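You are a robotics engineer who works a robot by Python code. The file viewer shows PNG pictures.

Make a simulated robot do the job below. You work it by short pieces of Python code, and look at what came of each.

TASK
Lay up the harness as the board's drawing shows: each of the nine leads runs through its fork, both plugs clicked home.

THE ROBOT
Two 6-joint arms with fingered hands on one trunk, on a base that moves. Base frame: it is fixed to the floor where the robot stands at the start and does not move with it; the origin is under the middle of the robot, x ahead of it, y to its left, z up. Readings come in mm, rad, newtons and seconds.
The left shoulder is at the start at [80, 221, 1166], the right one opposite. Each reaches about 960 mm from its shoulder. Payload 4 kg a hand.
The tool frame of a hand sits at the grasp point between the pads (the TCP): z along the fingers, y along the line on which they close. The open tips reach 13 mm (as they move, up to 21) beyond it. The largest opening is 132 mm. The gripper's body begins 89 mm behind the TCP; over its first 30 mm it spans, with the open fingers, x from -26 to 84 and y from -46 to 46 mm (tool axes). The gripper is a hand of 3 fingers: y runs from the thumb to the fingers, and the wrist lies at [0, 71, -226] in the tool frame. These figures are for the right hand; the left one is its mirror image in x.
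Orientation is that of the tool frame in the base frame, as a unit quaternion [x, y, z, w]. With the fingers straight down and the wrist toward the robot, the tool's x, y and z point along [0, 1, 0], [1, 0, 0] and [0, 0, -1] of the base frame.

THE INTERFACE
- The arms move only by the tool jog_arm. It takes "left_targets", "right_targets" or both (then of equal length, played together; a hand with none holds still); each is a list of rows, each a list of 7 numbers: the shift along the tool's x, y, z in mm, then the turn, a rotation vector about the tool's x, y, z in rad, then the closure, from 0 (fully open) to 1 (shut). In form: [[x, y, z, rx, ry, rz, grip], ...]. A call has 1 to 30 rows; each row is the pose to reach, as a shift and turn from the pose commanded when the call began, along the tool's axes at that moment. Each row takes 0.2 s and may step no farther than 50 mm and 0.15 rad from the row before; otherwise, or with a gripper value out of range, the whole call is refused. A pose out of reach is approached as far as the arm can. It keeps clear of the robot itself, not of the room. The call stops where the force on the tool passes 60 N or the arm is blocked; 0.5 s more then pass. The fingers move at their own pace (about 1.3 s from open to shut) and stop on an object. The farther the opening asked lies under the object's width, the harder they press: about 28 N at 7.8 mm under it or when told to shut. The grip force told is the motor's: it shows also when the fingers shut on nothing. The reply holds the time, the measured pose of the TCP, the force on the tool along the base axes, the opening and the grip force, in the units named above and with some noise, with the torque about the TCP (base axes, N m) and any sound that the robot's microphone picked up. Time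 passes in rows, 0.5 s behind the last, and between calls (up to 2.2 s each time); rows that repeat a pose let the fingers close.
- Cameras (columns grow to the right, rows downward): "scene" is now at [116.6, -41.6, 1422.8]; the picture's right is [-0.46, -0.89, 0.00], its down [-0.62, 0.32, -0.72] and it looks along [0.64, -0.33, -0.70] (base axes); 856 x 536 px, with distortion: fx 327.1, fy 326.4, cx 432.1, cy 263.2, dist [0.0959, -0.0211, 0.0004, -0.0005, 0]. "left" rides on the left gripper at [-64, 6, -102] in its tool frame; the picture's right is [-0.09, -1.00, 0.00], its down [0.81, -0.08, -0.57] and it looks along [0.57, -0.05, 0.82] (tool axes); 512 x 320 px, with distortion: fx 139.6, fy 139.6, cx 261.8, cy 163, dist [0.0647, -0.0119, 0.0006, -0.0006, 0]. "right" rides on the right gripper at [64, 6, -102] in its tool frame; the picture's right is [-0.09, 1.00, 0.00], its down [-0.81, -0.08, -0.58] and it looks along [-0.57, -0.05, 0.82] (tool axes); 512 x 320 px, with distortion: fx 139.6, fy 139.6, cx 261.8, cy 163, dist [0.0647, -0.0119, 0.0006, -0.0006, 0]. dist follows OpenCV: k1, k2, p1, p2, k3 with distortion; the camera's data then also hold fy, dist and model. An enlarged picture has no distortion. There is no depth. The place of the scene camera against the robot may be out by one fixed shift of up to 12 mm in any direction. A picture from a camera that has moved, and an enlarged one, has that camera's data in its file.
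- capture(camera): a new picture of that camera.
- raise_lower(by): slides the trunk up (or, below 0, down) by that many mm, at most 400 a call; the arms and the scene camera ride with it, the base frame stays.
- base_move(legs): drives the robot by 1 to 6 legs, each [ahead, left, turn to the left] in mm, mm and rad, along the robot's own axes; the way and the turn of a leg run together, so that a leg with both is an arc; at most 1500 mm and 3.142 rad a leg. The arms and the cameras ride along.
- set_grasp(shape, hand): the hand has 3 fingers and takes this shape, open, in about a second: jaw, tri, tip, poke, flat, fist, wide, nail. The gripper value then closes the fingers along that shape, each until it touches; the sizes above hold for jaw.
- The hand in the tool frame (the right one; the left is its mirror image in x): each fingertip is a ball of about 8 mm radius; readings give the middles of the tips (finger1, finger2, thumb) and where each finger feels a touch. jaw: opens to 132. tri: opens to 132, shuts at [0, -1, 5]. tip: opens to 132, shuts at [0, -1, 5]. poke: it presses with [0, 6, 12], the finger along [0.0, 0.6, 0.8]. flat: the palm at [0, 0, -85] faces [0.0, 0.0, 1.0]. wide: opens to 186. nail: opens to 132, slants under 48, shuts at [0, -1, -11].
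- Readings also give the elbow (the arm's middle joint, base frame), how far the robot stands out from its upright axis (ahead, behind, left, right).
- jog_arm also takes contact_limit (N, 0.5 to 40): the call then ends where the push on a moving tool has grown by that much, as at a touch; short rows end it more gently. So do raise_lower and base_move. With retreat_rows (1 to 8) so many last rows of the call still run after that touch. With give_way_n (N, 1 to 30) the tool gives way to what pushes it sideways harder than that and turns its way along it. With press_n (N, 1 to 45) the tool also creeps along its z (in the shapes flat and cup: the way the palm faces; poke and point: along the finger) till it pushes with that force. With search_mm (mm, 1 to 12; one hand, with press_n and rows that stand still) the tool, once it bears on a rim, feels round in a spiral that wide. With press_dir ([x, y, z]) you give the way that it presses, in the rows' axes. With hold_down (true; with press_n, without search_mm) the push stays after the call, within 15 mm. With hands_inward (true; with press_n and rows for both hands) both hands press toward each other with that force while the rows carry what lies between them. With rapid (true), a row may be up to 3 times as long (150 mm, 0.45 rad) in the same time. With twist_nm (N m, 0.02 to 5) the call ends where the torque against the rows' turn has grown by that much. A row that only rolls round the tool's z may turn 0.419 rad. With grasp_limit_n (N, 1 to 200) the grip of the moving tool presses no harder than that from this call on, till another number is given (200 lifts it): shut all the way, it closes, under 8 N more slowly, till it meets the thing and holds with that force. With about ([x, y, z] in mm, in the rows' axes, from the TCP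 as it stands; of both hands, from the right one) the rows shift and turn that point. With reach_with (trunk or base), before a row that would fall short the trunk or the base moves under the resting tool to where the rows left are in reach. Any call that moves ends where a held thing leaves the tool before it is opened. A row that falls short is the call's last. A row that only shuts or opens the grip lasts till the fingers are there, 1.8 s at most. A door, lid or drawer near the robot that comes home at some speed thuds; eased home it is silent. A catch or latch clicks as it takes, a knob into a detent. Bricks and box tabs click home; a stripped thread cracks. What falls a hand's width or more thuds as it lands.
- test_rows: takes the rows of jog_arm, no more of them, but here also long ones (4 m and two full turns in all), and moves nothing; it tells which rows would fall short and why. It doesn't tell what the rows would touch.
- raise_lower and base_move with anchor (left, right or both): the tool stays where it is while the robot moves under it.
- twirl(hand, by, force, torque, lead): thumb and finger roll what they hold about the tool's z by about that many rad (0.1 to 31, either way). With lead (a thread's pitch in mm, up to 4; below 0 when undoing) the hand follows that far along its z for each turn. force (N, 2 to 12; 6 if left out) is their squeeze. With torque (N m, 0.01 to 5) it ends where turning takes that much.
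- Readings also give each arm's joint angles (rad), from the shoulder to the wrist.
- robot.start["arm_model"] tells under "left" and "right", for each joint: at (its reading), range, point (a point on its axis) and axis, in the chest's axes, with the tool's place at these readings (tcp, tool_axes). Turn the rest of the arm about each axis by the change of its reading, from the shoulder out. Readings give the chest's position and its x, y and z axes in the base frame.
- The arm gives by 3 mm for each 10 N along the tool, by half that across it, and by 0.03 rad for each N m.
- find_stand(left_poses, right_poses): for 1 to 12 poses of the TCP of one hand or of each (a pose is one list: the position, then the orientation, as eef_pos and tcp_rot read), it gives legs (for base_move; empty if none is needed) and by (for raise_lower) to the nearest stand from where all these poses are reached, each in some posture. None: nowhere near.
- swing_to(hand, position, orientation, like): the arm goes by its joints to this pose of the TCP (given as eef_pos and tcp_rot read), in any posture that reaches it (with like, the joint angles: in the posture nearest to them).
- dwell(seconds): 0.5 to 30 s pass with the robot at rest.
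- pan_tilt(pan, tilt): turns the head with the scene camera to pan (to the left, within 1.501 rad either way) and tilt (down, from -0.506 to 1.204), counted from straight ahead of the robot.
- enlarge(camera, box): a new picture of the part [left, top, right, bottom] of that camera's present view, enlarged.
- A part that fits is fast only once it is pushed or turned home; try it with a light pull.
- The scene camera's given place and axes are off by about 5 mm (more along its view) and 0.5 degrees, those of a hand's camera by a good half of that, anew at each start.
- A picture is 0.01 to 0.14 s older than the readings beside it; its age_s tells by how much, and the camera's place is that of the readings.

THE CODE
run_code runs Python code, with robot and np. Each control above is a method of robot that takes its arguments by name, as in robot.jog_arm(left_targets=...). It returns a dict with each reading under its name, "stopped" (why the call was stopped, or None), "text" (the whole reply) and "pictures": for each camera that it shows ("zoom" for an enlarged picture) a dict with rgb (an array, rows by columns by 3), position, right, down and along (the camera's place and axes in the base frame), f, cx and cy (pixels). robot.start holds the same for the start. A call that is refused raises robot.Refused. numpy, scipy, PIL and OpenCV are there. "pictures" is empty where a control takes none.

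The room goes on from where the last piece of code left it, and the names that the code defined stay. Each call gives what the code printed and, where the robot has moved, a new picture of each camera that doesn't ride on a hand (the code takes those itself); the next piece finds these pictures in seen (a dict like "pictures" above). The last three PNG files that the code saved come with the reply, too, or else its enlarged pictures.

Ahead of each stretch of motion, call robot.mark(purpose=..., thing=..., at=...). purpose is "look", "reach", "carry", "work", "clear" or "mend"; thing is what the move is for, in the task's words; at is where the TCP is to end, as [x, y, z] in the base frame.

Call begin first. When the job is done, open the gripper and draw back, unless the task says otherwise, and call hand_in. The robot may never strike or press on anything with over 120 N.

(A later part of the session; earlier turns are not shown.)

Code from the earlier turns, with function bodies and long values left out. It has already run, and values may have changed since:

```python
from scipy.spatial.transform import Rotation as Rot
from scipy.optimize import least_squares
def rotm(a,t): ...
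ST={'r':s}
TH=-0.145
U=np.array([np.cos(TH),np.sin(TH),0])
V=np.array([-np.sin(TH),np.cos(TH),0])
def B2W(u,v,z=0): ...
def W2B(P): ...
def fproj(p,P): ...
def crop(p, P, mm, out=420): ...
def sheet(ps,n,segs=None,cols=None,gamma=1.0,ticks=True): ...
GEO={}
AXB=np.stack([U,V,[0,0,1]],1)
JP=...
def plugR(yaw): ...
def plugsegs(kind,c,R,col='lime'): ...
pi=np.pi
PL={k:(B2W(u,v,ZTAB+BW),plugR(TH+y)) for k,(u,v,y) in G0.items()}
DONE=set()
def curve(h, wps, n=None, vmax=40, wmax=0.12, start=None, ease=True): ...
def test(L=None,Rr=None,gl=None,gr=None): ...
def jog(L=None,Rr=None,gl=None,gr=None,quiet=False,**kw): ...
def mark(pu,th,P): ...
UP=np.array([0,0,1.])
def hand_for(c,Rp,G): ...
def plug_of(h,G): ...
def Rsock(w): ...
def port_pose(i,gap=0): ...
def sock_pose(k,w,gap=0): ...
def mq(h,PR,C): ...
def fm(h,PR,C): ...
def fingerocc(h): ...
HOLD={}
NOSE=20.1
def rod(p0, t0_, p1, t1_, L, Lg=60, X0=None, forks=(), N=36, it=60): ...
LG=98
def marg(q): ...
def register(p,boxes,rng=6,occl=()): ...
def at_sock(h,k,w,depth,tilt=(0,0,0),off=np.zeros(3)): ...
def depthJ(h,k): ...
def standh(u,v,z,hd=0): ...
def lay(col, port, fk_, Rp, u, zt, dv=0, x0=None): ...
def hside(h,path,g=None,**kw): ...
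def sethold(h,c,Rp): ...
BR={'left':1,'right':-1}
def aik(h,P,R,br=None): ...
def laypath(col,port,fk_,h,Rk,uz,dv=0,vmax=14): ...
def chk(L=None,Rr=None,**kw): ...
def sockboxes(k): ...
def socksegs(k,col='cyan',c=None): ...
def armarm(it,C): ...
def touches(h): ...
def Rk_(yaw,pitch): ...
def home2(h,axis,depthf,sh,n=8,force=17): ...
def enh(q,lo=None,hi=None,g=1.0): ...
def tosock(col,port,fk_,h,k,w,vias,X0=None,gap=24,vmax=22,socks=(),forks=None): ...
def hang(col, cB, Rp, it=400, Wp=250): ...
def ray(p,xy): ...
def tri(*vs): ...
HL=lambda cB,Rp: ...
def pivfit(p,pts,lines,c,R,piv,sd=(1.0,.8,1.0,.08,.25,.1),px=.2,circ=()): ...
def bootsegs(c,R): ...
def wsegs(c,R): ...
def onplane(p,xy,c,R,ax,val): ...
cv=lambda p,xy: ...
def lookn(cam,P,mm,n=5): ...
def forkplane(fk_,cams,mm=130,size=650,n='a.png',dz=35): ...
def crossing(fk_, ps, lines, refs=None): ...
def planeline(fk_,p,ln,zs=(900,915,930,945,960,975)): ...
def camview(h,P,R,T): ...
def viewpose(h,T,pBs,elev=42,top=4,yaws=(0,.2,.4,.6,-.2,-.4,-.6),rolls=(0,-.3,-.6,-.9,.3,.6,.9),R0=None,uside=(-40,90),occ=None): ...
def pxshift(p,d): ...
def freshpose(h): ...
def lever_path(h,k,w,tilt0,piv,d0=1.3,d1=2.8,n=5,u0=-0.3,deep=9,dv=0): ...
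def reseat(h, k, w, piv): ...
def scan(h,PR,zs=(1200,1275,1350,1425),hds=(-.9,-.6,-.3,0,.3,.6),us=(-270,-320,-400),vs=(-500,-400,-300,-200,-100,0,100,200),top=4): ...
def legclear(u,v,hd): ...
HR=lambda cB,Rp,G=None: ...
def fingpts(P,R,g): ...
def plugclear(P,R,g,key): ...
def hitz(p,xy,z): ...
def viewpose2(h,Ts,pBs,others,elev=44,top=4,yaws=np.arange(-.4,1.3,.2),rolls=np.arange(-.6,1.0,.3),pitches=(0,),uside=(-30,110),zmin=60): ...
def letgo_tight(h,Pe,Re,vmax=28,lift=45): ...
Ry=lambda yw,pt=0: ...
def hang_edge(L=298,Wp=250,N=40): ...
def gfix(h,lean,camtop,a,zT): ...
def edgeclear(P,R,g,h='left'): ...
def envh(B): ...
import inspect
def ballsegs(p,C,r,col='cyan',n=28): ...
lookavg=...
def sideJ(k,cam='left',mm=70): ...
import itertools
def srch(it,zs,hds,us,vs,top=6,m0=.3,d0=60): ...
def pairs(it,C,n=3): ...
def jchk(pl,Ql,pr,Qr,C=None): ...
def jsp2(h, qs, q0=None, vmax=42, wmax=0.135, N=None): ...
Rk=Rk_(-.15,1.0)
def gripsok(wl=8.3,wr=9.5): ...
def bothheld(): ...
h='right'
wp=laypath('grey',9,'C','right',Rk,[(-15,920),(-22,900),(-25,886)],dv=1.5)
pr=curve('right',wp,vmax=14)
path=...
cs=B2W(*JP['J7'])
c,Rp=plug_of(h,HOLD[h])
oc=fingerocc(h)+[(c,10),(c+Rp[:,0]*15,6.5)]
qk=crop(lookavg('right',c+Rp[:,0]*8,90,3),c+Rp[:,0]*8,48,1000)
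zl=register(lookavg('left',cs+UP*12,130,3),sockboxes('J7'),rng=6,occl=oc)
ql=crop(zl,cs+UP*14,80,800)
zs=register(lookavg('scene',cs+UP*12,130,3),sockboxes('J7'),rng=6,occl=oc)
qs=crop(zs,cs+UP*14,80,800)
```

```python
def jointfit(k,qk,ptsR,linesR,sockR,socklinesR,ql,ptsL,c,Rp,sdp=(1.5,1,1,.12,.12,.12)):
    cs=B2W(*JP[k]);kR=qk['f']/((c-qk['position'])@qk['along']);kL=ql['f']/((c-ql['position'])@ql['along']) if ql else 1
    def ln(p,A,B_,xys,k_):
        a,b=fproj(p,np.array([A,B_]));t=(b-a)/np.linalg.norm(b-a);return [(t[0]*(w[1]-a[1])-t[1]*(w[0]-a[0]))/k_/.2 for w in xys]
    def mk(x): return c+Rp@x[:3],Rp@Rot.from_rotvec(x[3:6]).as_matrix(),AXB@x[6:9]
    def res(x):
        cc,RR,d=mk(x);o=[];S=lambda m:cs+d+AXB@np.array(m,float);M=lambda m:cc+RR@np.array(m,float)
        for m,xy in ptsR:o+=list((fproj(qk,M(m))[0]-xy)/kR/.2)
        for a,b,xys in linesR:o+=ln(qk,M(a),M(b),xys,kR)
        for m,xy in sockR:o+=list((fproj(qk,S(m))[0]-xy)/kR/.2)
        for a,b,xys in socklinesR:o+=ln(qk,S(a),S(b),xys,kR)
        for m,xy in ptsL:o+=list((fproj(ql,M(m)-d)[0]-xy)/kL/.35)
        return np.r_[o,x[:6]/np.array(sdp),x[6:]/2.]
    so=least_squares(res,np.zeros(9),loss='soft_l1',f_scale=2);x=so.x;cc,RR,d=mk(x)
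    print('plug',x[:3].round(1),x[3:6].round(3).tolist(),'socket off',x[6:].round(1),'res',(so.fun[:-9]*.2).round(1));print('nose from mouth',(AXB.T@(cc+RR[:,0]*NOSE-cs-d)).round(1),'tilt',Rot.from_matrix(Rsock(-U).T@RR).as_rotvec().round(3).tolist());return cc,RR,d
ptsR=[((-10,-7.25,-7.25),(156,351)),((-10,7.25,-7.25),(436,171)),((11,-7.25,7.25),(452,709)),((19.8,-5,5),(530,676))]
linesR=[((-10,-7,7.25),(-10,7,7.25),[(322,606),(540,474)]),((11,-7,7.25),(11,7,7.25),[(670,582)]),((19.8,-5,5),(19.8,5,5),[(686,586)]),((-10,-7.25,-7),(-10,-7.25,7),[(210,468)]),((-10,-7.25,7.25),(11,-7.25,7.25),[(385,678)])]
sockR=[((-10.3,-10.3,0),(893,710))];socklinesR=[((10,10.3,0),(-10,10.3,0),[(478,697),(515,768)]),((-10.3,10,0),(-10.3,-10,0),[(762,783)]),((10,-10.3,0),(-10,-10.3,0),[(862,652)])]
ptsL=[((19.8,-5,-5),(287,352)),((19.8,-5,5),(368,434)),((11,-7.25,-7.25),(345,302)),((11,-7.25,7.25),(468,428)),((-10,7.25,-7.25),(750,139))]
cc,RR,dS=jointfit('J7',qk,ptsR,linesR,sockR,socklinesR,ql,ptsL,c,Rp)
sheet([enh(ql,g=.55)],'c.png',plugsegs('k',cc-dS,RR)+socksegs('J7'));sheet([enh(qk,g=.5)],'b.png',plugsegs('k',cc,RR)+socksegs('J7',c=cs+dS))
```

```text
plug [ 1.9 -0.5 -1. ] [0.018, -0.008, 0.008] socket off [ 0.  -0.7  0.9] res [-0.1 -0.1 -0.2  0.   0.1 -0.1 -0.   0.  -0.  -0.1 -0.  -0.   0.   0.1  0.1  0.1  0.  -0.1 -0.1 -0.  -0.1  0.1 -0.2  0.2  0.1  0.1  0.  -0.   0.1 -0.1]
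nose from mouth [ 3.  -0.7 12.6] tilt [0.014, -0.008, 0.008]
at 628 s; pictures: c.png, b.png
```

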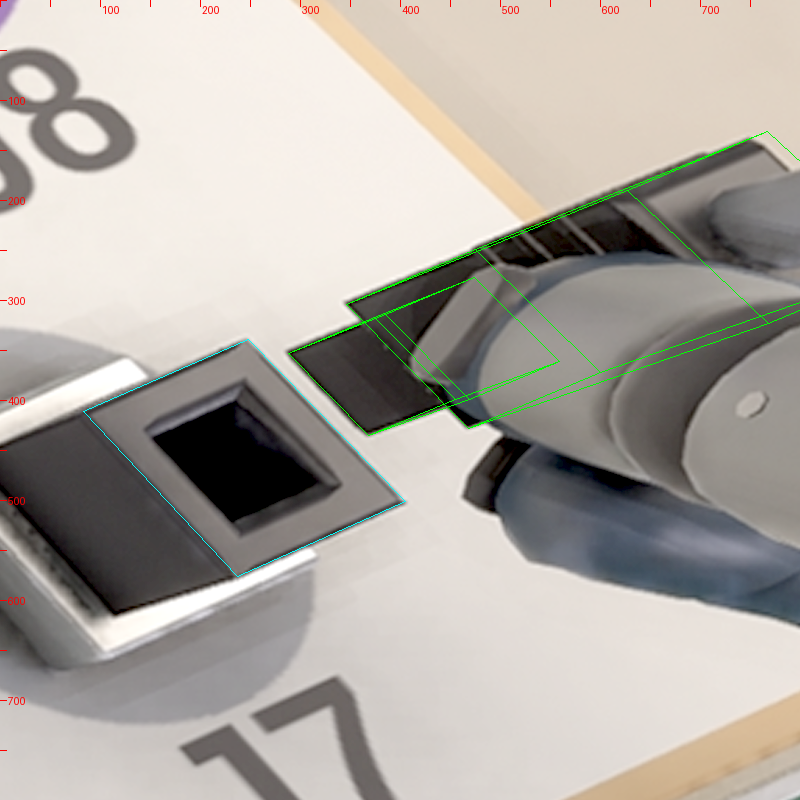

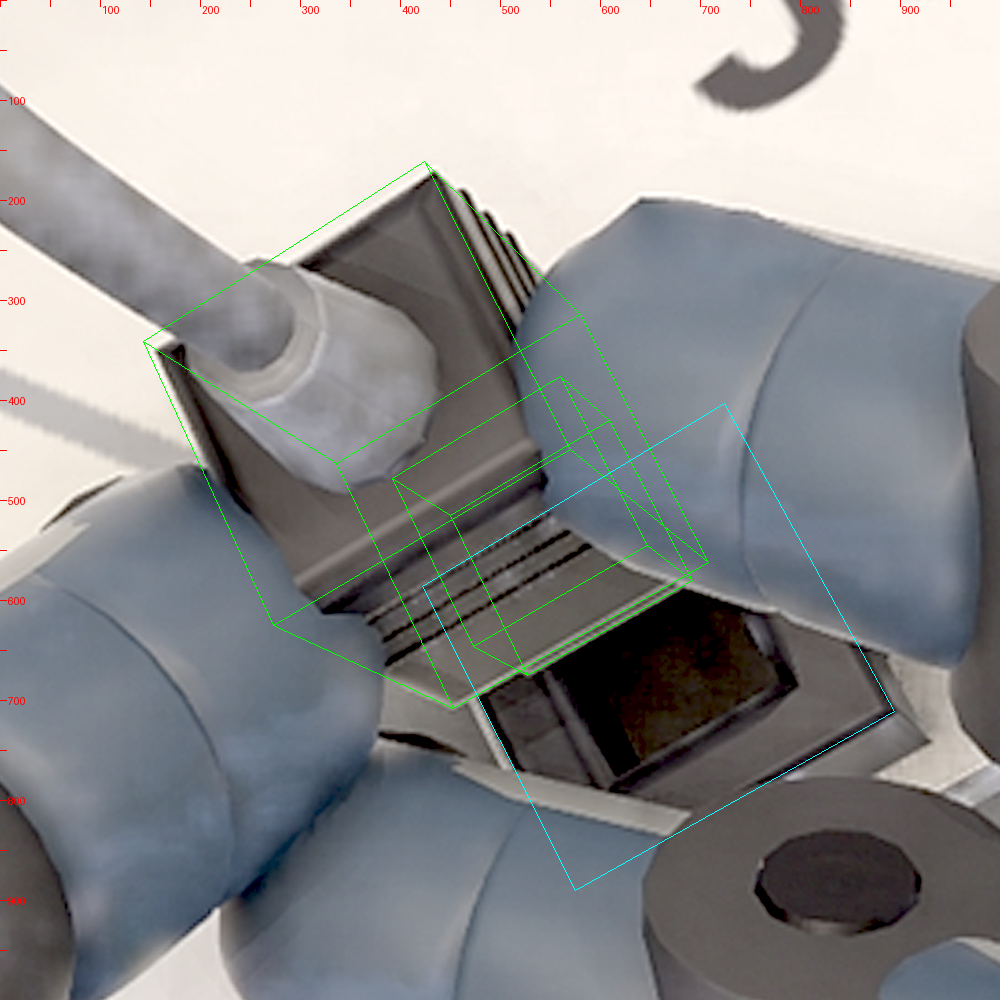

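```python
sethold(h,cc-dS,RR);touches(h);print(depthJ(h,'J7'))
path=[at_sock(h,'J7',-U,d) for d in (-9,-5.5,-3,-1.5,0,1.2,2.4,3.6,4.8,6,7.2)]
mark('work','grey lead, black plug into J7',path[-1][0])
r=hside(h,path,1.0,contact_limit=5);touches(h);print(freshpose(h),depthJ(h,'J7'))
ql,qk=sideJ('J7')
```

```text
tips [[-6.9, 12.8, 4.2], [-0.0, -11.5, 16.6], [-7.0, -13.3, 4.5]]
right contacts on plug [[-6.1, 7.7, 5.1], [-7.4, -7.4, 4.8]]
[ -3.    0.7 -12.6]
t 631.0 stopped stopped in row 11 (right hand): the force on the tool changed by as much as ['right_touch: [[8.8, 9.3, 4.2], -, [2.2, -5.3, 2.5]]']
  right [  43.5 -987.   912.2] F(uvz) [-1.5 -0.6  0.8] w 6.9 g 21.3 miss [0.9 1.9 3.5] 0.007
right contacts on plug [[-6.5, 8.2, 4.9], [-7.7, -7.9, 4.8]]
[-0.5 -0.2  0.2] [-0.4 -1.5  3.5]
register left [-1.8 -0.7 -0.6] score 0.62 139
at 631 s; pictures: scene, b.png
```

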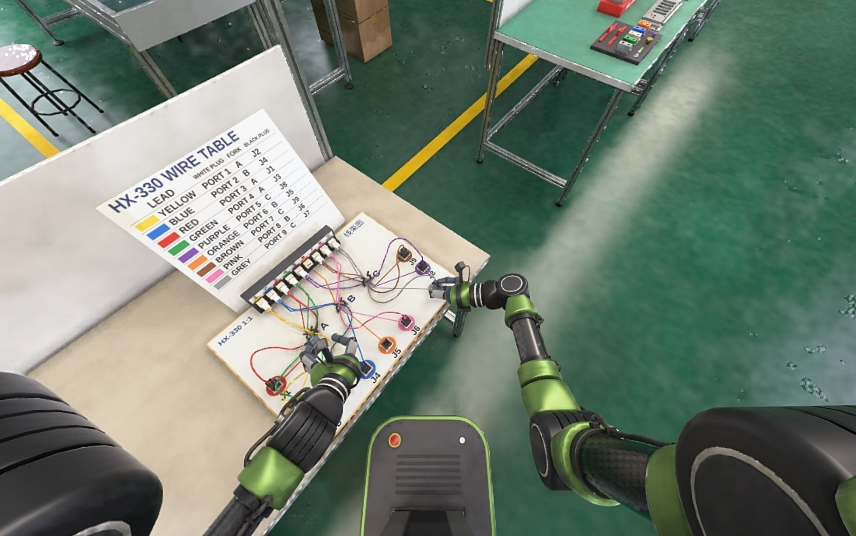

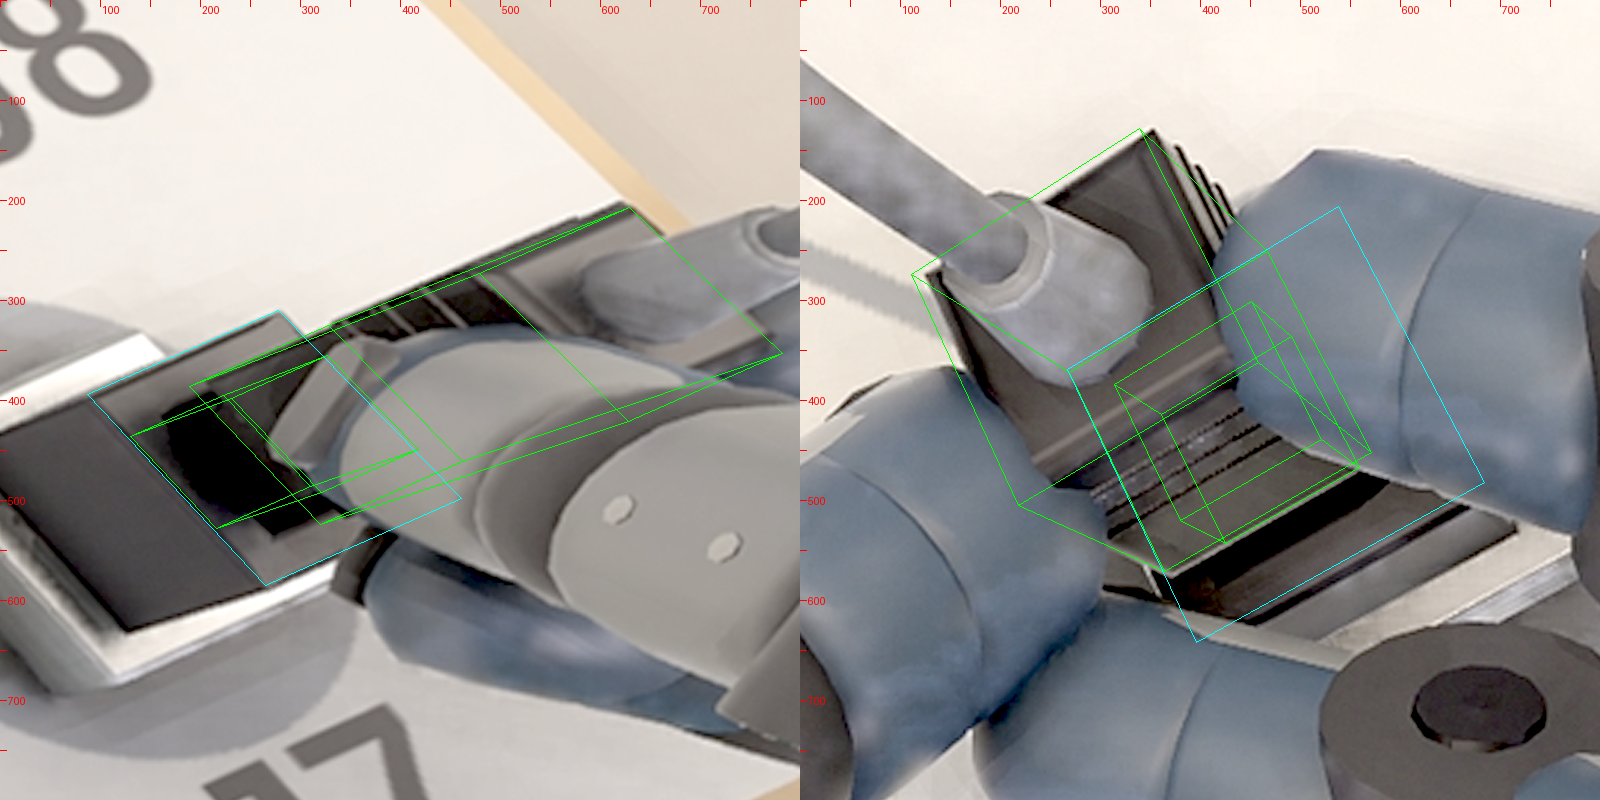

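```python
ok=home2(h,-UP,lambda:depthJ(h,'J7'),U*1.4-V*.6,n=8,force=18);print(ok,ST['r']['right_grip_width'])
ql,qk=sideJ('J7');ps=forkplane('C',('scene','left'),mm=130,size=700,n='c.png')
```

```text
t 633.0 stopped  ['right_mean force: [-4.43, 0.24, 12.18]', 'right_touch: [[8.7, 8.9, 3.9], -, [2.1, -5.1, 2.3]]', 'heard: snap']
  right [  43.1 -988.7  904. ] F(uvz) [-7.  -1.  16.6] w 8.4 g 21.6 miss [-1.3 -0.8 -8.4] 0.012
depth [-0.7 -0.  11.8]
t 634.1 stopped  ['right_mean force: [-2.44, -1.25, -5.26]', 'right_touch: [[9.5, 8.4, 3.9], -, [2.2, -4.0, 2.3]]']
  right [  44.8 -987.3  907.2] F(uvz) [-2.  -0.3 -7.5] w 8.1 g 21.9 miss [ 1.7  1.4 -9.7] 0.016
pull 5.3 N depth [-2.1 -1.6  8.8]
True 8.1
register left [-1.  -1.  -0.3] score 0.65 108
at 634 s; pictures: scene, b.png, c.png
```

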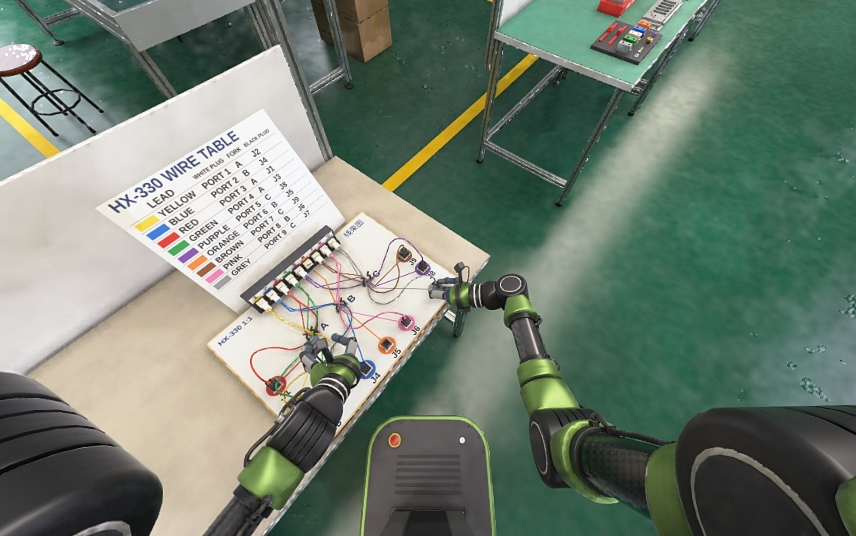

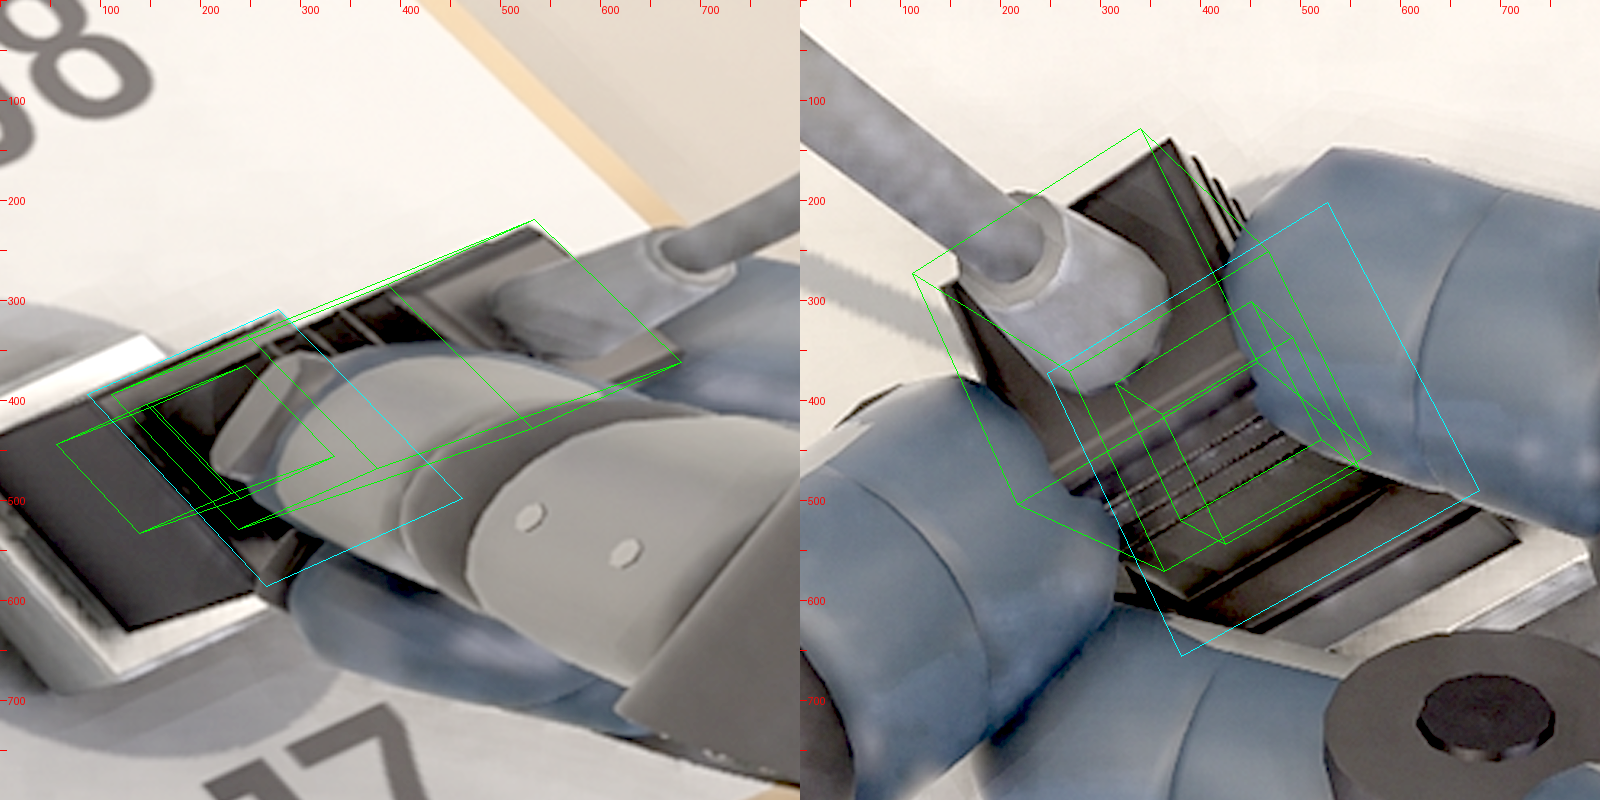

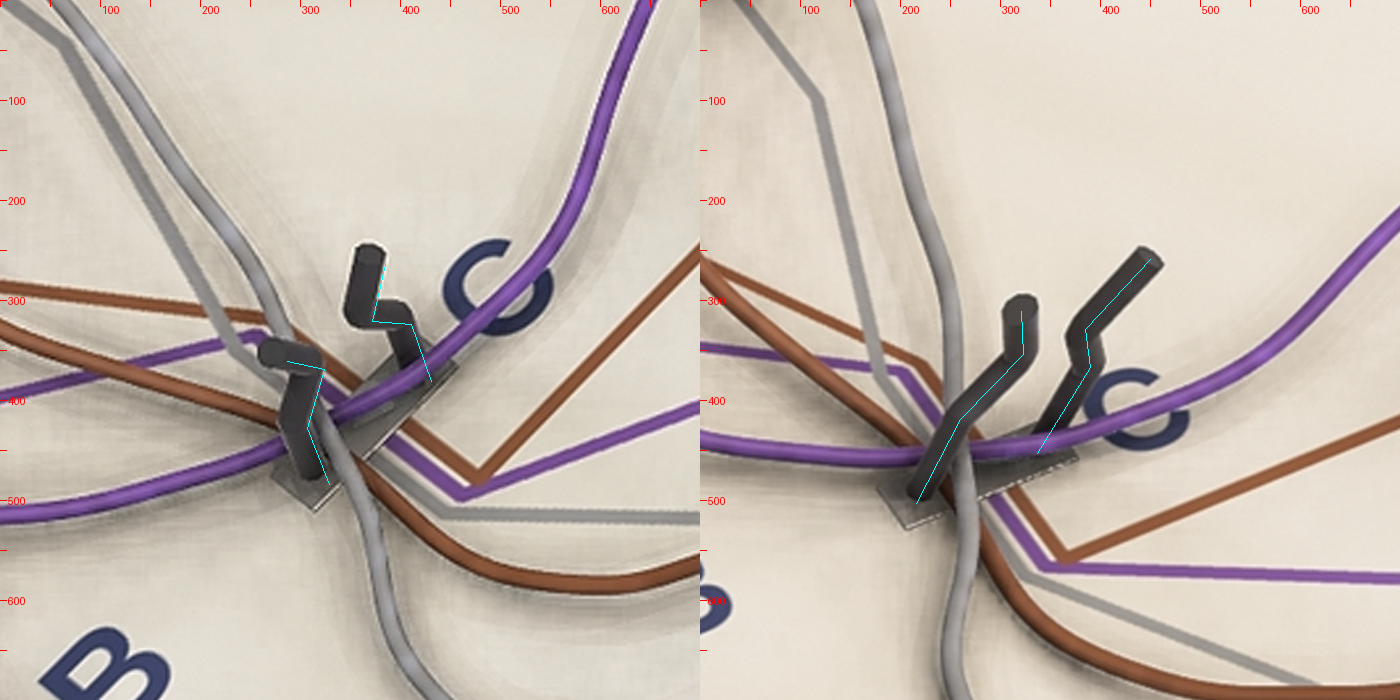

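```python
DONE.add('J7');ow,ok_=('orange','w'),('orange','k')
GWr=gfix('right',.85,True,-7,2.3);GWl=gfix('left',.85,True,-7,2.3);GKl=gfix('left',.78,False,-5.5,2.0);GKr=gfix('right',.78,False,-5.5,2.0)
C=standh(-250,-300,1470,0)
for nm,h_,G_ in(('L white',"left",GWl),('R white','right',GWr),('L black rear','left',GKl),('R black rear','right',GKr)):
    for br in(-1,):
        print(nm,br)
        o=[]
        for yw in np.arange(-pi,pi+.01,pi/6):
            PR=hand_for(B2W(250,-300+(150 if h_=='left' else -150),870),plugR(TH+yw),G_);q=aik(h_,C[1].T@(PR[0]-C[0]),C[1].T@PR[1],br);o.append((round(yw,1),None if q is None else q[4:].round(1).tolist()))
        print('  ',[(float(a),b) for a,b in o])
```

```text
[[-6.6, 13.4, 2.8], [-7.4, -12.8, 1.8], [1.7, 9.7, 15.3]]
[[-6.6, -13.4, 2.7], [-7.4, 12.8, 1.9], [1.8, -9.8, 15.4]]
[[-5.0, 13.4, 2.5], [-6.0, -12.8, 1.5], [4.1, 9.7, 14.4]]
[[-5.1, -13.4, 2.4], [-5.9, 12.8, 1.6], [4.2, -9.8, 14.4]]
L white -1
   [(-3.1, None), (-2.6, [-0.2, -1.9, -1.7]), (-2.1, [0.1, -2.1, -1.3]), (-1.6, [0.4, -2.1, -0.8]), (-1.0, [0.6, -1.9, -0.2]), (-0.5, [0.7, -1.5, 0.2]), (-0.0, [0.6, -1.0, 0.9]), (0.5, [-0.1, -0.8, 1.9]), (1.0, [-0.5, -1.0, 2.7]), (1.6, [-0.7, -1.3, -3.1]), (2.1, [-0.7, -1.5, -2.7]), (2.6, [-0.6, -1.7, -2.3]), (3.1, None)]
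R white -1
   [(-3.1, None), (-2.6, [-0.6, -1.7, -2.3]), (-2.1, [-0.7, -1.5, -2.7]), (-1.6, [-0.7, -1.3, -3.1]), (-1.0, [-0.6, -1.0, 2.7]), (-0.5, [-0.1, -0.8, 1.9]), (-0.0, [0.6, -1.0, 0.9]), (0.5, [0.7, -1.5, 0.2]), (1.0, [0.6, -1.9, -0.2]), (1.6, [0.4, -2.1, -0.7]), (2.1, [0.1, -2.1, -1.3]), (2.6, [-0.2, -1.9, -1.7]), (3.1, None)]
L black rear -1
   [(-3.1, [0.6, -1.7, 2.2]), (-2.6, [0.7, -1.6, 2.6]), (-2.1, [0.7, -1.4, 3.0]), (-1.6, [0.6, -1.1, -2.8]), (-1.0, [0.2, -0.9, -2.2]), (-0.5, [-0.4, -1.0, -1.2]), (-0.0, [-0.7, -1.4, -0.5]), (0.5, [-0.7, -1.8, 0.0]), (1.0, [-0.5, -2.1, 0.5]), (1.6, [-0.2, -2.1, 1.0]), (2.1, [0.1, -2.0, 1.5]), (2.6, [0.4, -1.9, 1.9]), (3.1, [0.6, -1.7, 2.2])]
R black rear -1
   [(-3.1, [0.6, -1.7, 2.2]), (-2.6, [0.4, -1.9, 1.9]), (-2.1, [0.2, -2.0, 1.5]), (-1.6, [-0.1, -2.2, 1.0]), (-1.0, [-0.5, -2.1, 0.5]), (-0.5, [-0.7, -1.8, 0.0]), (-0.0, [-0.7, -1.4, -0.5]), (0.5, [-0.4, -1.0, -1.2]), (1.0, [0.2, -0.9, -2.2]), (1.6, [0.5, -1.1, -2.8]), (2.1, [0.7, -1.4, 3.0]), (2.6, [0.7, -1.6, 2.6]), (3.1, [0.6, -1.7, 2.2])]
at 634 s; pictures: none, as the robot has not moved
```

```python
BR.update(left=-1,right=-1)
Rk=Rk_(-.15,1.0);A1=lay('orange',6,'B',Rk,15,945,0);A2=lay('orange',6,'B',Rk,-5,885);print(W2B(A1[0]),A1[1:3],W2B(A2[0]),A2[1:3])
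WL=lambda u,v,z,yaw,pitch=0:hand_for(B2W(u,v,z),plugR(TH+yaw)@rotm([0,1,0],pitch),GWl)
KR=lambda u,v,z,yaw,pitch=0:hand_for(B2W(u,v,z),plugR(TH+pi+yaw)@rotm([0,1,0],pitch),GKr)
Pw6=hand_for(*port_pose(6,0),GWl);Q=rotm(UP,-.27);Pw6b=(Pw6[0],Q@Pw6[1])
board=[('left',Pw6),('right',hand_for(A1[0],Rk,GKr)),('left',Pw6b),('right',hand_for(A2[0],Rk,GKr)),('right',hand_for(*sock_pose('J5',-U,0),GKr)),('left',hand_for(*PL[ow],GWl))]
o=srch(board,(1490,1550),(-1.05,-.9,-.75,-.6,-.45),(-220,-260,-300,-340),range(-650,-300,40),top=12,m0=.25,d0=55)
res_=[]
for a in o[:60]:
    if a[0]<.75: break
    C=standh(*a[1:5]);best=None
    for ku in(70,120,170):
        for kv in(-330,-370,-410):
            for yw in(0,.25,.5):
                it=[('left',WL(ku+420*np.cos(yw),kv+420*np.sin(yw),940,yw,-.1)),('right',KR(ku,kv,860,yw))]
                m=[marg(mq(h_,PR,C)) for h_,PR in it]
                if min(m)<.05: continue
                s=min(min(m)/.25,armarm(it,C)/55,a[0])
                if best is None or s>best[0]: best=(round(s,2),a[1:5],ku,kv,yw,np.round(m,2).tolist(),round(armarm(it,C)),a[5],a[6])
    if best: res_.append(best)
res_.sort(key=lambda a:-a[0])
for b in res_[:10]: print(b)
```

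```text
[  15.   -703.34 1064.04] ((-0.3, 945.0, 21.0), 152) [  -5.   -675.69  951.36] ((-0.0, 885.2, 23.0), -61)
152
(np.float64(1.2), -220, -370, 1550, -1.05, [0.46, 0.3, 0.46, 0.58, 0.38, 0.34], 72)
(np.float64(1.16), -220, -370, 1550, -0.9, [0.38, 0.3, 0.4, 0.57, 0.29, 0.46], 74)
(1.09, -220, -450, 1550, -0.9, [0.49, 0.33, 0.51, 0.57, 0.36, 0.4], 60)
(1.02, -260, -370, 1550, -1.05, [0.4, 0.34, 0.44, 0.62, 0.46, 0.38], 56)
(np.float64(1.02), -220, -410, 1550, -0.9, [0.45, 0.37, 0.47, 0.59, 0.25, 0.44], 67)
(np.float64(1.0), -220, -410, 1550, -1.05, [0.5, 0.36, 0.5, 0.66, 0.42, 0.25], 65)
(np.float64(1.0), -220, -330, 1550, -1.05, [0.38, 0.25, 0.4, 0.51, 0.47, 0.43], 78)
(np.float64(0.99), -260, -410, 1490, -0.9, [0.61, 0.25, 0.65, 0.51, 0.34, 0.36], 59)
(0.97, -260, -410, 1490, -1.05, [0.64, 0.25, 0.57, 0.54, 0.5, 0.3], 53)
(np.float64(0.97), -260, -370, 1550, -0.9, [0.24, 0.34, 0.36, 0.62, 0.36, 0.46], 62)
(0.94, -260, -410, 1550, -0.9, [0.4, 0.4, 0.44, 0.67, 0.34, 0.5], 52)
(np.float64(0.94), -220, -490, 1550, -0.75, [0.49, 0.24, 0.51, 0.5, 0.33, 0.41], 53)
at 634 s; pictures: none, as the robot has not moved
```

```python
for S_ in((-220,-370,1550,-.9),(-220,-370,1550,-.7),(-220,-400,1490,-.75),(-220,-450,1490,-.9)):
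    C=standh(*S_);print(S_,[round(float(marg(mq(h_,PR,C))),2) for h_,PR in board],round(armarm(board,C)))
    for ku,kv,yw in((40,-420,0),(70,-410,.25),(70,-410,.5),(70,-410,.8),(120,-420,.6),(50,-330,.3)):
        it=[('left',WL(ku+420*np.cos(yw),kv+420*np.sin(yw),940,yw,-.1)),('right',KR(ku,kv,860,yw))]
        print('   ',ku,kv,yw,[fm(h_,PR,C) for h_,PR in it],round(armarm(it,C)))
```

```text
Traceback (most recent call last):
  File "code416", line 2, in <module>
    C=standh(*S_);print(S_,[round(float(marg(mq(h_,PR,C))),2) for h_,PR in board],round(armarm(board,C)))
                                                                                        ~~~~~~^^^^^^^^^
  File "code122", line 7, in armarm
    a,b=S;A=np.array([x[0] for x in a]);Bb=np.array([x[0] for x in b])
    ^^^
ValueError: too many values to unpack (expected 2)
at 634 s; pictures: none, as the robot has not moved
```

```python
for S_ in((-220,-370,1550,-.9),(-220,-370,1550,-.7),(-220,-400,1490,-.75),(-220,-450,1490,-.9)):
    C=standh(*S_);print(S_,[round(float(marg(mq(h_,PR,C))),2) for h_,PR in board],round(armarm(board[:2],C)))
    for ku,kv,yw in((40,-420,0),(70,-410,.25),(70,-410,.5),(70,-410,.8),(120,-420,.6),(50,-330,.3)):
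        it=[('left',WL(ku+420*np.cos(yw),kv+420*np.sin(yw),940,yw,-.1)),('right',KR(ku,kv,860,yw))]
        print('   ',ku,kv,yw,[fm(h_,PR,C) for h_,PR in it],round(armarm(it,C)))
```

```text
(-220, -370, 1550, -0.9) [0.38, 0.3, 0.4, 0.57, 0.29, 0.46] 74
    40 -420 0 ['0.17 [0.6, -0.2, 1.7, 0.5, -0.8, 0.9]', '-9.00'] -99
    70 -410 0.25 ['0.17 [0.8, -0.2, 1.7, 0.5, -0.8, 1.0]', '-9.00'] -99
    70 -410 0.5 ['0.10 [1.0, -0.3, 1.8, 0.5, -0.8, 1.0]', '-9.00'] -99
    70 -410 0.8 ['-0.00 [1.3, -0.4, 1.8, 0.4, -0.7, 1.1]', '-9.00'] -99
    120 -420 0.6 ['0.19 [1.1, -0.2, 1.7, 0.4, -0.7, 1.1]', '-9.00'] -99
    50 -330 0.3 ['0.13 [1.2, -0.3, 1.7, 0.7, -0.9, 0.7]', '-9.00'] -99
(-220, -370, 1550, -0.7) [-9.0, 0.3, 0.23, 0.36, 0.18, 0.39] -99
    40 -420 0 ['0.26 [0.3, -0.1, 1.6, 0.4, -0.8, 1.1]', '0.28 [-1.0, 0.5, 0.6, 0.6, -1.4, 2.3]'] 32
    70 -410 0.25 ['0.23 [0.5, -0.2, 1.6, 0.4, -0.7, 1.1]', '-9.00'] -99
    70 -410 0.5 ['0.14 [0.7, -0.3, 1.7, 0.3, -0.7, 1.2]', '-9.00'] -99
    70 -410 0.8 ['0.01 [0.9, -0.4, 1.8, 0.2, -0.7, 1.4]', '-9.00'] -99
    120 -420 0.6 ['0.23 [0.7, -0.2, 1.6, 0.2, -0.7, 1.4]', '-9.00'] -99
    50 -330 0.3 ['0.16 [0.8, -0.2, 1.7, 0.6, -0.9, 0.8]', '-9.00'] -99
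(-220, -400, 1490, -0.75) [0.58, 0.17, 0.6, 0.36, 0.1, 0.3] 75
    40 -420 0 ['0.19 [0.5, -0.2, 1.9, 0.4, -1.0, 1.0]', '0.42 [-1.1, 0.5, 0.9, 0.7, -1.6, 2.4]'] 20
    70 -410 0.25 ['0.19 [0.7, -0.2, 1.9, 0.4, -1.0, 1.1]', '0.03 [-1.1, 0.8, 0.3, 0.6, -1.5, 2.2]'] 21
    70 -410 0.5 ['0.11 [0.9, -0.3, 1.9, 0.4, -0.9, 1.1]', '-9.00'] -99
    70 -410 0.8 ['0.00 [1.1, -0.4, 2.0, 0.3, -0.9, 1.2]', '-9.00'] -99
    120 -420 0.6 ['0.20 [0.9, -0.2, 1.8, 0.3, -0.9, 1.2]', '-9.00'] -99
    50 -330 0.3 ['0.15 [1.0, -0.2, 1.9, 0.6, -1.1, 0.8]', '-9.00'] -99
(-220, -450, 1490, -0.9) [0.58, 0.21, 0.51, 0.4, 0.36, 0.26] 65
    40 -420 0 ['0.12 [0.9, -0.3, 1.9, 0.6, -1.1, 0.8]', '0.21 [-1.2, 0.7, 0.5, 0.7, -1.4, 2.4]'] 4
    70 -410 0.25 ['0.17 [1.1, -0.2, 1.9, 0.6, -1.1, 0.8]', '-9.00'] -99
    70 -410 0.5 ['0.13 [1.3, -0.3, 1.9, 0.6, -1.1, 0.8]', '-9.00'] -99
    70 -410 0.8 ['0.08 [1.6, -0.3, 1.9, 0.6, -1.0, 0.9]', '-9.00'] -99
    120 -420 0.6 ['0.23 [1.3, -0.2, 1.8, 0.5, -1.0, 1.0]', '-9.00'] -99
    50 -330 0.3 ['0.20 [1.4, -0.2, 1.8, 0.7, -1.2, 0.6]', '-9.00'] -99
at 634 s; pictures: none, as the robot has not moved
```

```python
res_=[]
for z,hd,u,v in itertools.product((1490,1550),(-.55,-.4,-.25,-.1,.05),(-210,-260,-310),range(-500,-200,50)):
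    if legclear(u,v,hd)<40: continue
    C=standh(u,v,z,hd);m0=marg(mq('left',hand_for(*PL[ow],GWl),C))
    if m0<.2: continue
    sc=[]
    for ku,kv,yw in((90,-370,.15),(150,-370,.15),(90,-410,.15),(150,-410,.15),(90,-330,.15),(150,-330,.15)):
        it=[('left',WL(ku+420*np.cos(yw),kv+420*np.sin(yw),930,yw,-.1)),('right',KR(ku,kv,860,yw))]
        m=[marg(mq(h_,PR,C)) for h_,PR in it];sc.append(min(min(m)/.25,armarm(it,C)/55,m0/.25) if min(m)>0 else 0)
    res_.append((round(float(np.mean(sc)),2),u,v,z,hd,round(float(m0),2),np.round(sc,2).tolist()))
res_.sort(key=lambda a:-a[0])
for b in res_[:10]: print(b)
print()
for b in [x for x in res_ if x[3]==1550][:5]: print(b)
```

```text
(0.52, -210, -350, 1550, -0.1, 0.31, [0.52, 0.52, 0.52, 0.52, 0.52, 0.52])
(0.52, -210, -300, 1550, -0.1, 0.28, [0.52, 0.52, 0.52, 0.52, 0.52, 0.52])
(0.51, -210, -400, 1550, 0.05, 0.23, [0.52, 0.52, 0.52, 0.52, 0.49, 0.52])
(0.49, -260, -400, 1490, 0.05, 0.29, [0.49, 0.52, 0.52, 0.52, 0.4, 0.48])
(0.46, -210, -400, 1490, 0.05, 0.2, [0.47, 0.49, 0.52, 0.52, 0.38, 0.41])
(0.43, -210, -300, 1550, -0.25, 0.24, [0.52, 0.52, 0.52, 0.52, 0.52, 0.0])
(0.43, -210, -350, 1550, 0.05, 0.23, [0.52, 0.52, 0.52, 0.0, 0.52, 0.52])
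(0.42, -260, -450, 1490, 0.05, 0.23, [0.38, 0.46, 0.47, 0.52, 0.29, 0.38])
(0.42, -210, -400, 1550, -0.1, 0.37, [0.52, 0.52, 0.52, 0.52, 0.45, 0.0])
(0.41, -260, -350, 1490, 0.05, 0.28, [0.52, 0.42, 0.52, 0.0, 0.51, 0.52])

(0.52, -210, -350, 1550, -0.1, 0.31, [0.52, 0.52, 0.52, 0.52, 0.52, 0.52])
(0.52, -210, -300, 1550, -0.1, 0.28, [0.52, 0.52, 0.52, 0.52, 0.52, 0.52])
(0.51, -210, -400, 1550, 0.05, 0.23, [0.52, 0.52, 0.52, 0.52, 0.49, 0.52])
(0.43, -210, -300, 1550, -0.25, 0.24, [0.52, 0.52, 0.52, 0.52, 0.52, 0.0])
(0.43, -210, -350, 1550, 0.05, 0.23, [0.52, 0.52, 0.52, 0.0, 0.52, 0.52])
at 634 s; pictures: none, as the robot has not moved
```

```python
GKr=gfix('right',.75,False,-5.0,2.0);res_=[]
for z,hd,u,v in itertools.product((1490,1550),(-.55,-.4,-.25,-.1,.05),(-210,-260),range(-500,-200,50)):
    if legclear(u,v,hd)<40: continue
    C=standh(u,v,z,hd);m0=marg(mq('left',hand_for(*PL[ow],GWl),C))
    if m0<.2: continue
    sc=[]
    for ku,kv,yw in((70,-370,.15),(130,-370,.15),(70,-410,.15),(130,-410,.15),(70,-330,.15),(130,-330,.15)):
        it=[('left',WL(ku+432*np.cos(yw),kv+432*np.sin(yw),900,yw,.2)),('right',KR(ku,kv,860,yw))]
        m=[marg(mq(h_,PR,C)) for h_,PR in it];sc.append(min(min(m)/.25,armarm(it,C)/55,m0/.25) if min(m)>0 else 0)
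    res_.append((round(float(np.mean(sc)),2),u,v,z,hd,round(float(m0),2),np.round(sc,2).tolist()))
res_.sort(key=lambda a:-a[0])
for b in res_[:8]: print(b)
print()
for b in [x for x in res_ if x[3]==1550][:5]: print(b)
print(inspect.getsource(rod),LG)
```

```text
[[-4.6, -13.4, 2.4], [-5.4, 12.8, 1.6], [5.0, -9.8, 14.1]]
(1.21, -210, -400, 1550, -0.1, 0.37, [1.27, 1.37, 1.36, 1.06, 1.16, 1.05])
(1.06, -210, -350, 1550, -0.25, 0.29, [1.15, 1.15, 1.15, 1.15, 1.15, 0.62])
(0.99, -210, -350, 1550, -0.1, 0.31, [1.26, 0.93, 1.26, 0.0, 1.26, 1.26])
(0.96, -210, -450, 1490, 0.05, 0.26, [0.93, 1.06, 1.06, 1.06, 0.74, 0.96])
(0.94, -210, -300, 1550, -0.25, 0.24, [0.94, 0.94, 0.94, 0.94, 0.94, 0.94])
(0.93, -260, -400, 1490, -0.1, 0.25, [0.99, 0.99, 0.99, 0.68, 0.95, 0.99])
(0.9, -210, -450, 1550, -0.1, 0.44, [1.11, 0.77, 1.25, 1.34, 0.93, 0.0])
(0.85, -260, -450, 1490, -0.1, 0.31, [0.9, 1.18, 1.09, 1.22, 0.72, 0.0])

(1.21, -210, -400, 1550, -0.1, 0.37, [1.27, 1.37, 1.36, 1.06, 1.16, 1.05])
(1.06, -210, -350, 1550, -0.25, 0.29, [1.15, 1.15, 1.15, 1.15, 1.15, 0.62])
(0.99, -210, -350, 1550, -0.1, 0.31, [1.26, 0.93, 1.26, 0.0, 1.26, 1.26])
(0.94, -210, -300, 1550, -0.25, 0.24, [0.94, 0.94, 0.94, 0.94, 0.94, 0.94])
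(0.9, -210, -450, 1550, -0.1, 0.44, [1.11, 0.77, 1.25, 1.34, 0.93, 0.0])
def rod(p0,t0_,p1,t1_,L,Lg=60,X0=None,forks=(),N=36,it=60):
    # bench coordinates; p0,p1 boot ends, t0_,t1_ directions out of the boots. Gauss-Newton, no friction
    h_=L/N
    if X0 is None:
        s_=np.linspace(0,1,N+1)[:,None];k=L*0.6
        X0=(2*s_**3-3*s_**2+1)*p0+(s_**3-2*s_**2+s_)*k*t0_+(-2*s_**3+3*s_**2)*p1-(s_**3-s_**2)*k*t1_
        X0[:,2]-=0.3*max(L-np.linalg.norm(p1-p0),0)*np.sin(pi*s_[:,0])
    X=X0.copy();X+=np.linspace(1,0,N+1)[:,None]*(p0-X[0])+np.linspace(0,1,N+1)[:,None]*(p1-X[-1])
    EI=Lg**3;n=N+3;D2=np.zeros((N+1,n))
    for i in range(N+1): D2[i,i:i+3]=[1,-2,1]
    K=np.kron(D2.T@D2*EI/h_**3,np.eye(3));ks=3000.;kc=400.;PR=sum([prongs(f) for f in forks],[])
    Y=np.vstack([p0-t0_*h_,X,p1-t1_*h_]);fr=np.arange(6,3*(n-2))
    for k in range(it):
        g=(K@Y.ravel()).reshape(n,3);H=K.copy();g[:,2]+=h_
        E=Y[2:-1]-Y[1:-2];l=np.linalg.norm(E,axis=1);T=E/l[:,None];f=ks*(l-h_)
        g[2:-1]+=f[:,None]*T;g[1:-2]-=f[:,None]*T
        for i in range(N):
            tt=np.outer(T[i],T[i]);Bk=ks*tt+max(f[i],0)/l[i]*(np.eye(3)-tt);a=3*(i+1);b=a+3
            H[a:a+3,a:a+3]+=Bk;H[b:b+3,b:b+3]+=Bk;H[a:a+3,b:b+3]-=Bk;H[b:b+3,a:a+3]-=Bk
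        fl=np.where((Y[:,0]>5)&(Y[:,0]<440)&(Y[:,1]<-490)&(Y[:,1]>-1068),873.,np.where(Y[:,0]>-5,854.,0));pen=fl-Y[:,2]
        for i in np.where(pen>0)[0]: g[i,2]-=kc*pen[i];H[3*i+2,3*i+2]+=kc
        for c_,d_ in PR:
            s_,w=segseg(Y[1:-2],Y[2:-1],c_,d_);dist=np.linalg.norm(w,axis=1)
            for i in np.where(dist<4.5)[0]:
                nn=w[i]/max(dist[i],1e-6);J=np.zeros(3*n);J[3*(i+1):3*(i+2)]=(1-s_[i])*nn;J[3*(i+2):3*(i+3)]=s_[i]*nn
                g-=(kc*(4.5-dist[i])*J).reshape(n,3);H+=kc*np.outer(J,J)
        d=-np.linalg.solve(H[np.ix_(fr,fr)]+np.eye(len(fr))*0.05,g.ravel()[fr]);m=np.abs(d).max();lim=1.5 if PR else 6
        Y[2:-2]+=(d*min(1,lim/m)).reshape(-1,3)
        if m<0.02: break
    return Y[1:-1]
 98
at 634 s; pictures: none, as the robot has not moved
```

```python
for pt in(.3,0,-.3,-.6): print(pt,hang('orange',(0,0,0),plugR(TH)@rotm([0,1,0],pt))[0].round())
for S_ in((-210,-410,1550,-.15),(-300,-410,1550,-.15)):
  C=standh(*S_);print(S_,W2B(C[0]+C[1]@GEO['left']['S']))
  for spot in((75,-385),(130,-385),(180,-385)):
    for pt in(0,-.4):
        o=[]
        for yw in(-1.6,-1.2,-.8,-.4,0,.4):
            d=hang('orange',(0,0,0),plugR(TH+yw)@rotm([0,1,0],pt))[0];cB=np.array([*spot,853+20+15])-d
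            o.append(fm('left',WL(*cB,yw,pt),C))
        print('  ',spot,pt,o)
```

```text
0.3 [ -81.    0. -396.]
0 [ -74.    0. -410.]
-0.3 [ -64.    0. -423.]
-0.6 [ -52.    0. -434.]
(-210, -410, 1550, -0.15) [ -97.96 -204.35 1550.5 ]
   (75, -385) 0 ['-0.50 [-0.3, 0.1, 2.7, 1.6, -2.5, 1.2]', '-0.34 [-0.3, 0.0, 2.8, 1.2, -2.3, 1.3]', '-0.29 [-0.4, -0.1, 2.9, 0.8, -2.2, 1.4]', '-0.32 [-0.6, -0.1, 2.9, 0.4, -2.1, 1.6]', '-0.29 [-0.9, -0.1, 2.9, -0.1, -2.0, 1.8]', '-0.21 [-1.0, -0.0, 2.8, -0.5, -2.1, 2.0]']
   (75, -385) -0.4 ['-0.32 [0.0, -0.2, 2.6, 1.6, -2.3, 0.6]', '-0.23 [0.0, -0.4, 2.8, 1.3, -2.1, 0.6]', '-0.34 [-0.3, -0.6, 2.9, 0.8, -1.6, 0.7]', '-0.35 [-0.9, -0.6, 2.9, -0.0, -1.3, 1.5]', '-0.26 [-1.3, -0.4, 2.8, -0.7, -1.6, 1.9]', '-0.10 [-1.4, -0.2, 2.7, -1.0, -1.8, 2.1]']
   (130, -385) 0 ['-0.53 [-0.2, 0.2, 2.5, 1.6, -2.5, 1.1]', '-0.36 [-0.2, 0.1, 2.6, 1.3, -2.4, 1.2]', '-0.21 [-0.3, 0.0, 2.7, 0.9, -2.2, 1.3]', '-0.20 [-0.4, 0.0, 2.8, 0.5, -2.1, 1.5]', '-0.20 [-0.6, 0.0, 2.8, 0.1, -2.0, 1.7]', '-0.14 [-0.8, 0.1, 2.7, -0.3, -2.0, 2.0]']
   (130, -385) -0.4 ['-0.33 [0.1, -0.0, 2.5, 1.7, -2.3, 0.6]', '-0.10 [0.1, -0.2, 2.7, 1.3, -2.1, 0.7]', '-0.23 [-0.1, -0.4, 2.8, 0.9, -1.7, 0.8]', '-0.29 [-0.6, -0.5, 2.9, 0.3, -1.4, 1.2]', '-0.22 [-1.0, -0.4, 2.8, -0.4, -1.5, 1.7]', '-0.08 [-1.1, -0.2, 2.6, -0.8, -1.7, 2.0]']
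   (180, -385) 0 ['-0.55 [-0.1, 0.3, 2.4, 1.5, -2.6, 1.0]', '-0.37 [-0.1, 0.2, 2.5, 1.3, -2.4, 1.1]', '-0.21 [-0.2, 0.1, 2.6, 1.0, -2.2, 1.3]', '-0.08 [-0.3, 0.1, 2.6, 0.6, -2.1, 1.5]', '-0.09 [-0.5, 0.1, 2.7, 0.2, -2.0, 1.7]', '-0.04 [-0.6, 0.1, 2.6, -0.2, -2.0, 1.9]']
   (180, -385) -0.4 ['-0.34 [0.1, 0.1, 2.3, 1.6, -2.4, 0.6]', '-0.10 [0.1, -0.1, 2.5, 1.4, -2.1, 0.7]', '-0.12 [-0.0, -0.2, 2.7, 1.0, -1.8, 0.8]', '-0.19 [-0.4, -0.3, 2.8, 0.5, -1.5, 1.1]', '-0.16 [-0.7, -0.3, 2.7, -0.2, -1.4, 1.6]', '-0.03 [-0.9, -0.1, 2.6, -0.7, -1.6, 1.9]']
(-300, -410, 1550, -0.15) [-187.96 -204.35 1550.5 ]
   (75, -385) 0 ['-0.54 [-0.2, 0.2, 2.4, 1.6, -2.6, 1.0]', '-0.37 [-0.2, 0.2, 2.5, 1.3, -2.4, 1.1]', '-0.22 [-0.2, 0.1, 2.6, 1.0, -2.2, 1.3]', '-0.12 [-0.4, 0.1, 2.7, 0.6, -2.1, 1.5]', '-0.12 [-0.5, 0.1, 2.7, 0.1, -2.0, 1.7]', '-0.07 [-0.7, 0.1, 2.6, -0.3, -2.0, 1.9]']
   (75, -385) -0.4 ['-0.34 [0.1, 0.1, 2.4, 1.6, -2.3, 0.6]', '-0.10 [0.1, -0.1, 2.6, 1.4, -2.1, 0.7]', '-0.16 [-0.1, -0.3, 2.7, 1.0, -1.8, 0.8]', '-0.22 [-0.4, -0.4, 2.8, 0.4, -1.5, 1.1]', '-0.18 [-0.8, -0.3, 2.7, -0.2, -1.4, 1.6]', '-0.04 [-1.0, -0.1, 2.6, -0.7, -1.6, 1.9]']
   (130, -385) 0 ['-0.56 [-0.1, 0.3, 2.2, 1.5, -2.6, 0.9]', '-0.38 [-0.1, 0.3, 2.4, 1.3, -2.4, 1.0]', '-0.21 [-0.2, 0.2, 2.5, 1.0, -2.2, 1.2]', '-0.07 [-0.3, 0.2, 2.5, 0.6, -2.1, 1.4]', '0.01 [-0.4, 0.2, 2.6, 0.2, -2.0, 1.6]', '0.04 [-0.5, 0.2, 2.5, -0.1, -2.0, 1.9]']
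   (130, -385) -0.4 ['-0.35 [0.1, 0.2, 2.2, 1.6, -2.4, 0.6]', '-0.10 [0.1, 0.0, 2.4, 1.4, -2.1, 0.6]', '-0.02 [-0.0, -0.1, 2.6, 1.0, -1.8, 0.8]', '-0.11 [-0.3, -0.2, 2.7, 0.5, -1.5, 1.1]', '-0.09 [-0.6, -0.2, 2.7, -0.1, -1.4, 1.5]', '0.03 [-0.8, -0.1, 2.5, -0.6, -1.6, 1.8]']
   (180, -385) 0 ['-0.57 [-0.1, 0.4, 2.1, 1.4, -2.6, 0.8]', '-0.37 [-0.1, 0.4, 2.2, 1.2, -2.4, 0.9]', '-0.19 [-0.1, 0.3, 2.3, 1.0, -2.2, 1.1]', '-0.04 [-0.2, 0.2, 2.4, 0.6, -2.1, 1.3]', '0.06 [-0.3, 0.2, 2.4, 0.3, -2.0, 1.6]', '0.09 [-0.4, 0.3, 2.4, -0.1, -1.9, 1.8]']
   (180, -385) -0.4 ['-0.36 [0.1, 0.3, 2.1, 1.6, -2.4, 0.5]', '-0.10 [0.1, 0.2, 2.3, 1.3, -2.1, 0.6]', '0.12 [0.0, 0.0, 2.4, 1.0, -1.8, 0.8]', '0.01 [-0.2, -0.1, 2.6, 0.6, -1.6, 1.0]', '0.02 [-0.4, -0.1, 2.5, 0.0, -1.4, 1.4]', '0.13 [-0.6, 0.0, 2.4, -0.5, -1.5, 1.8]']
at 634 s; pictures: none, as the robot has not moved
```

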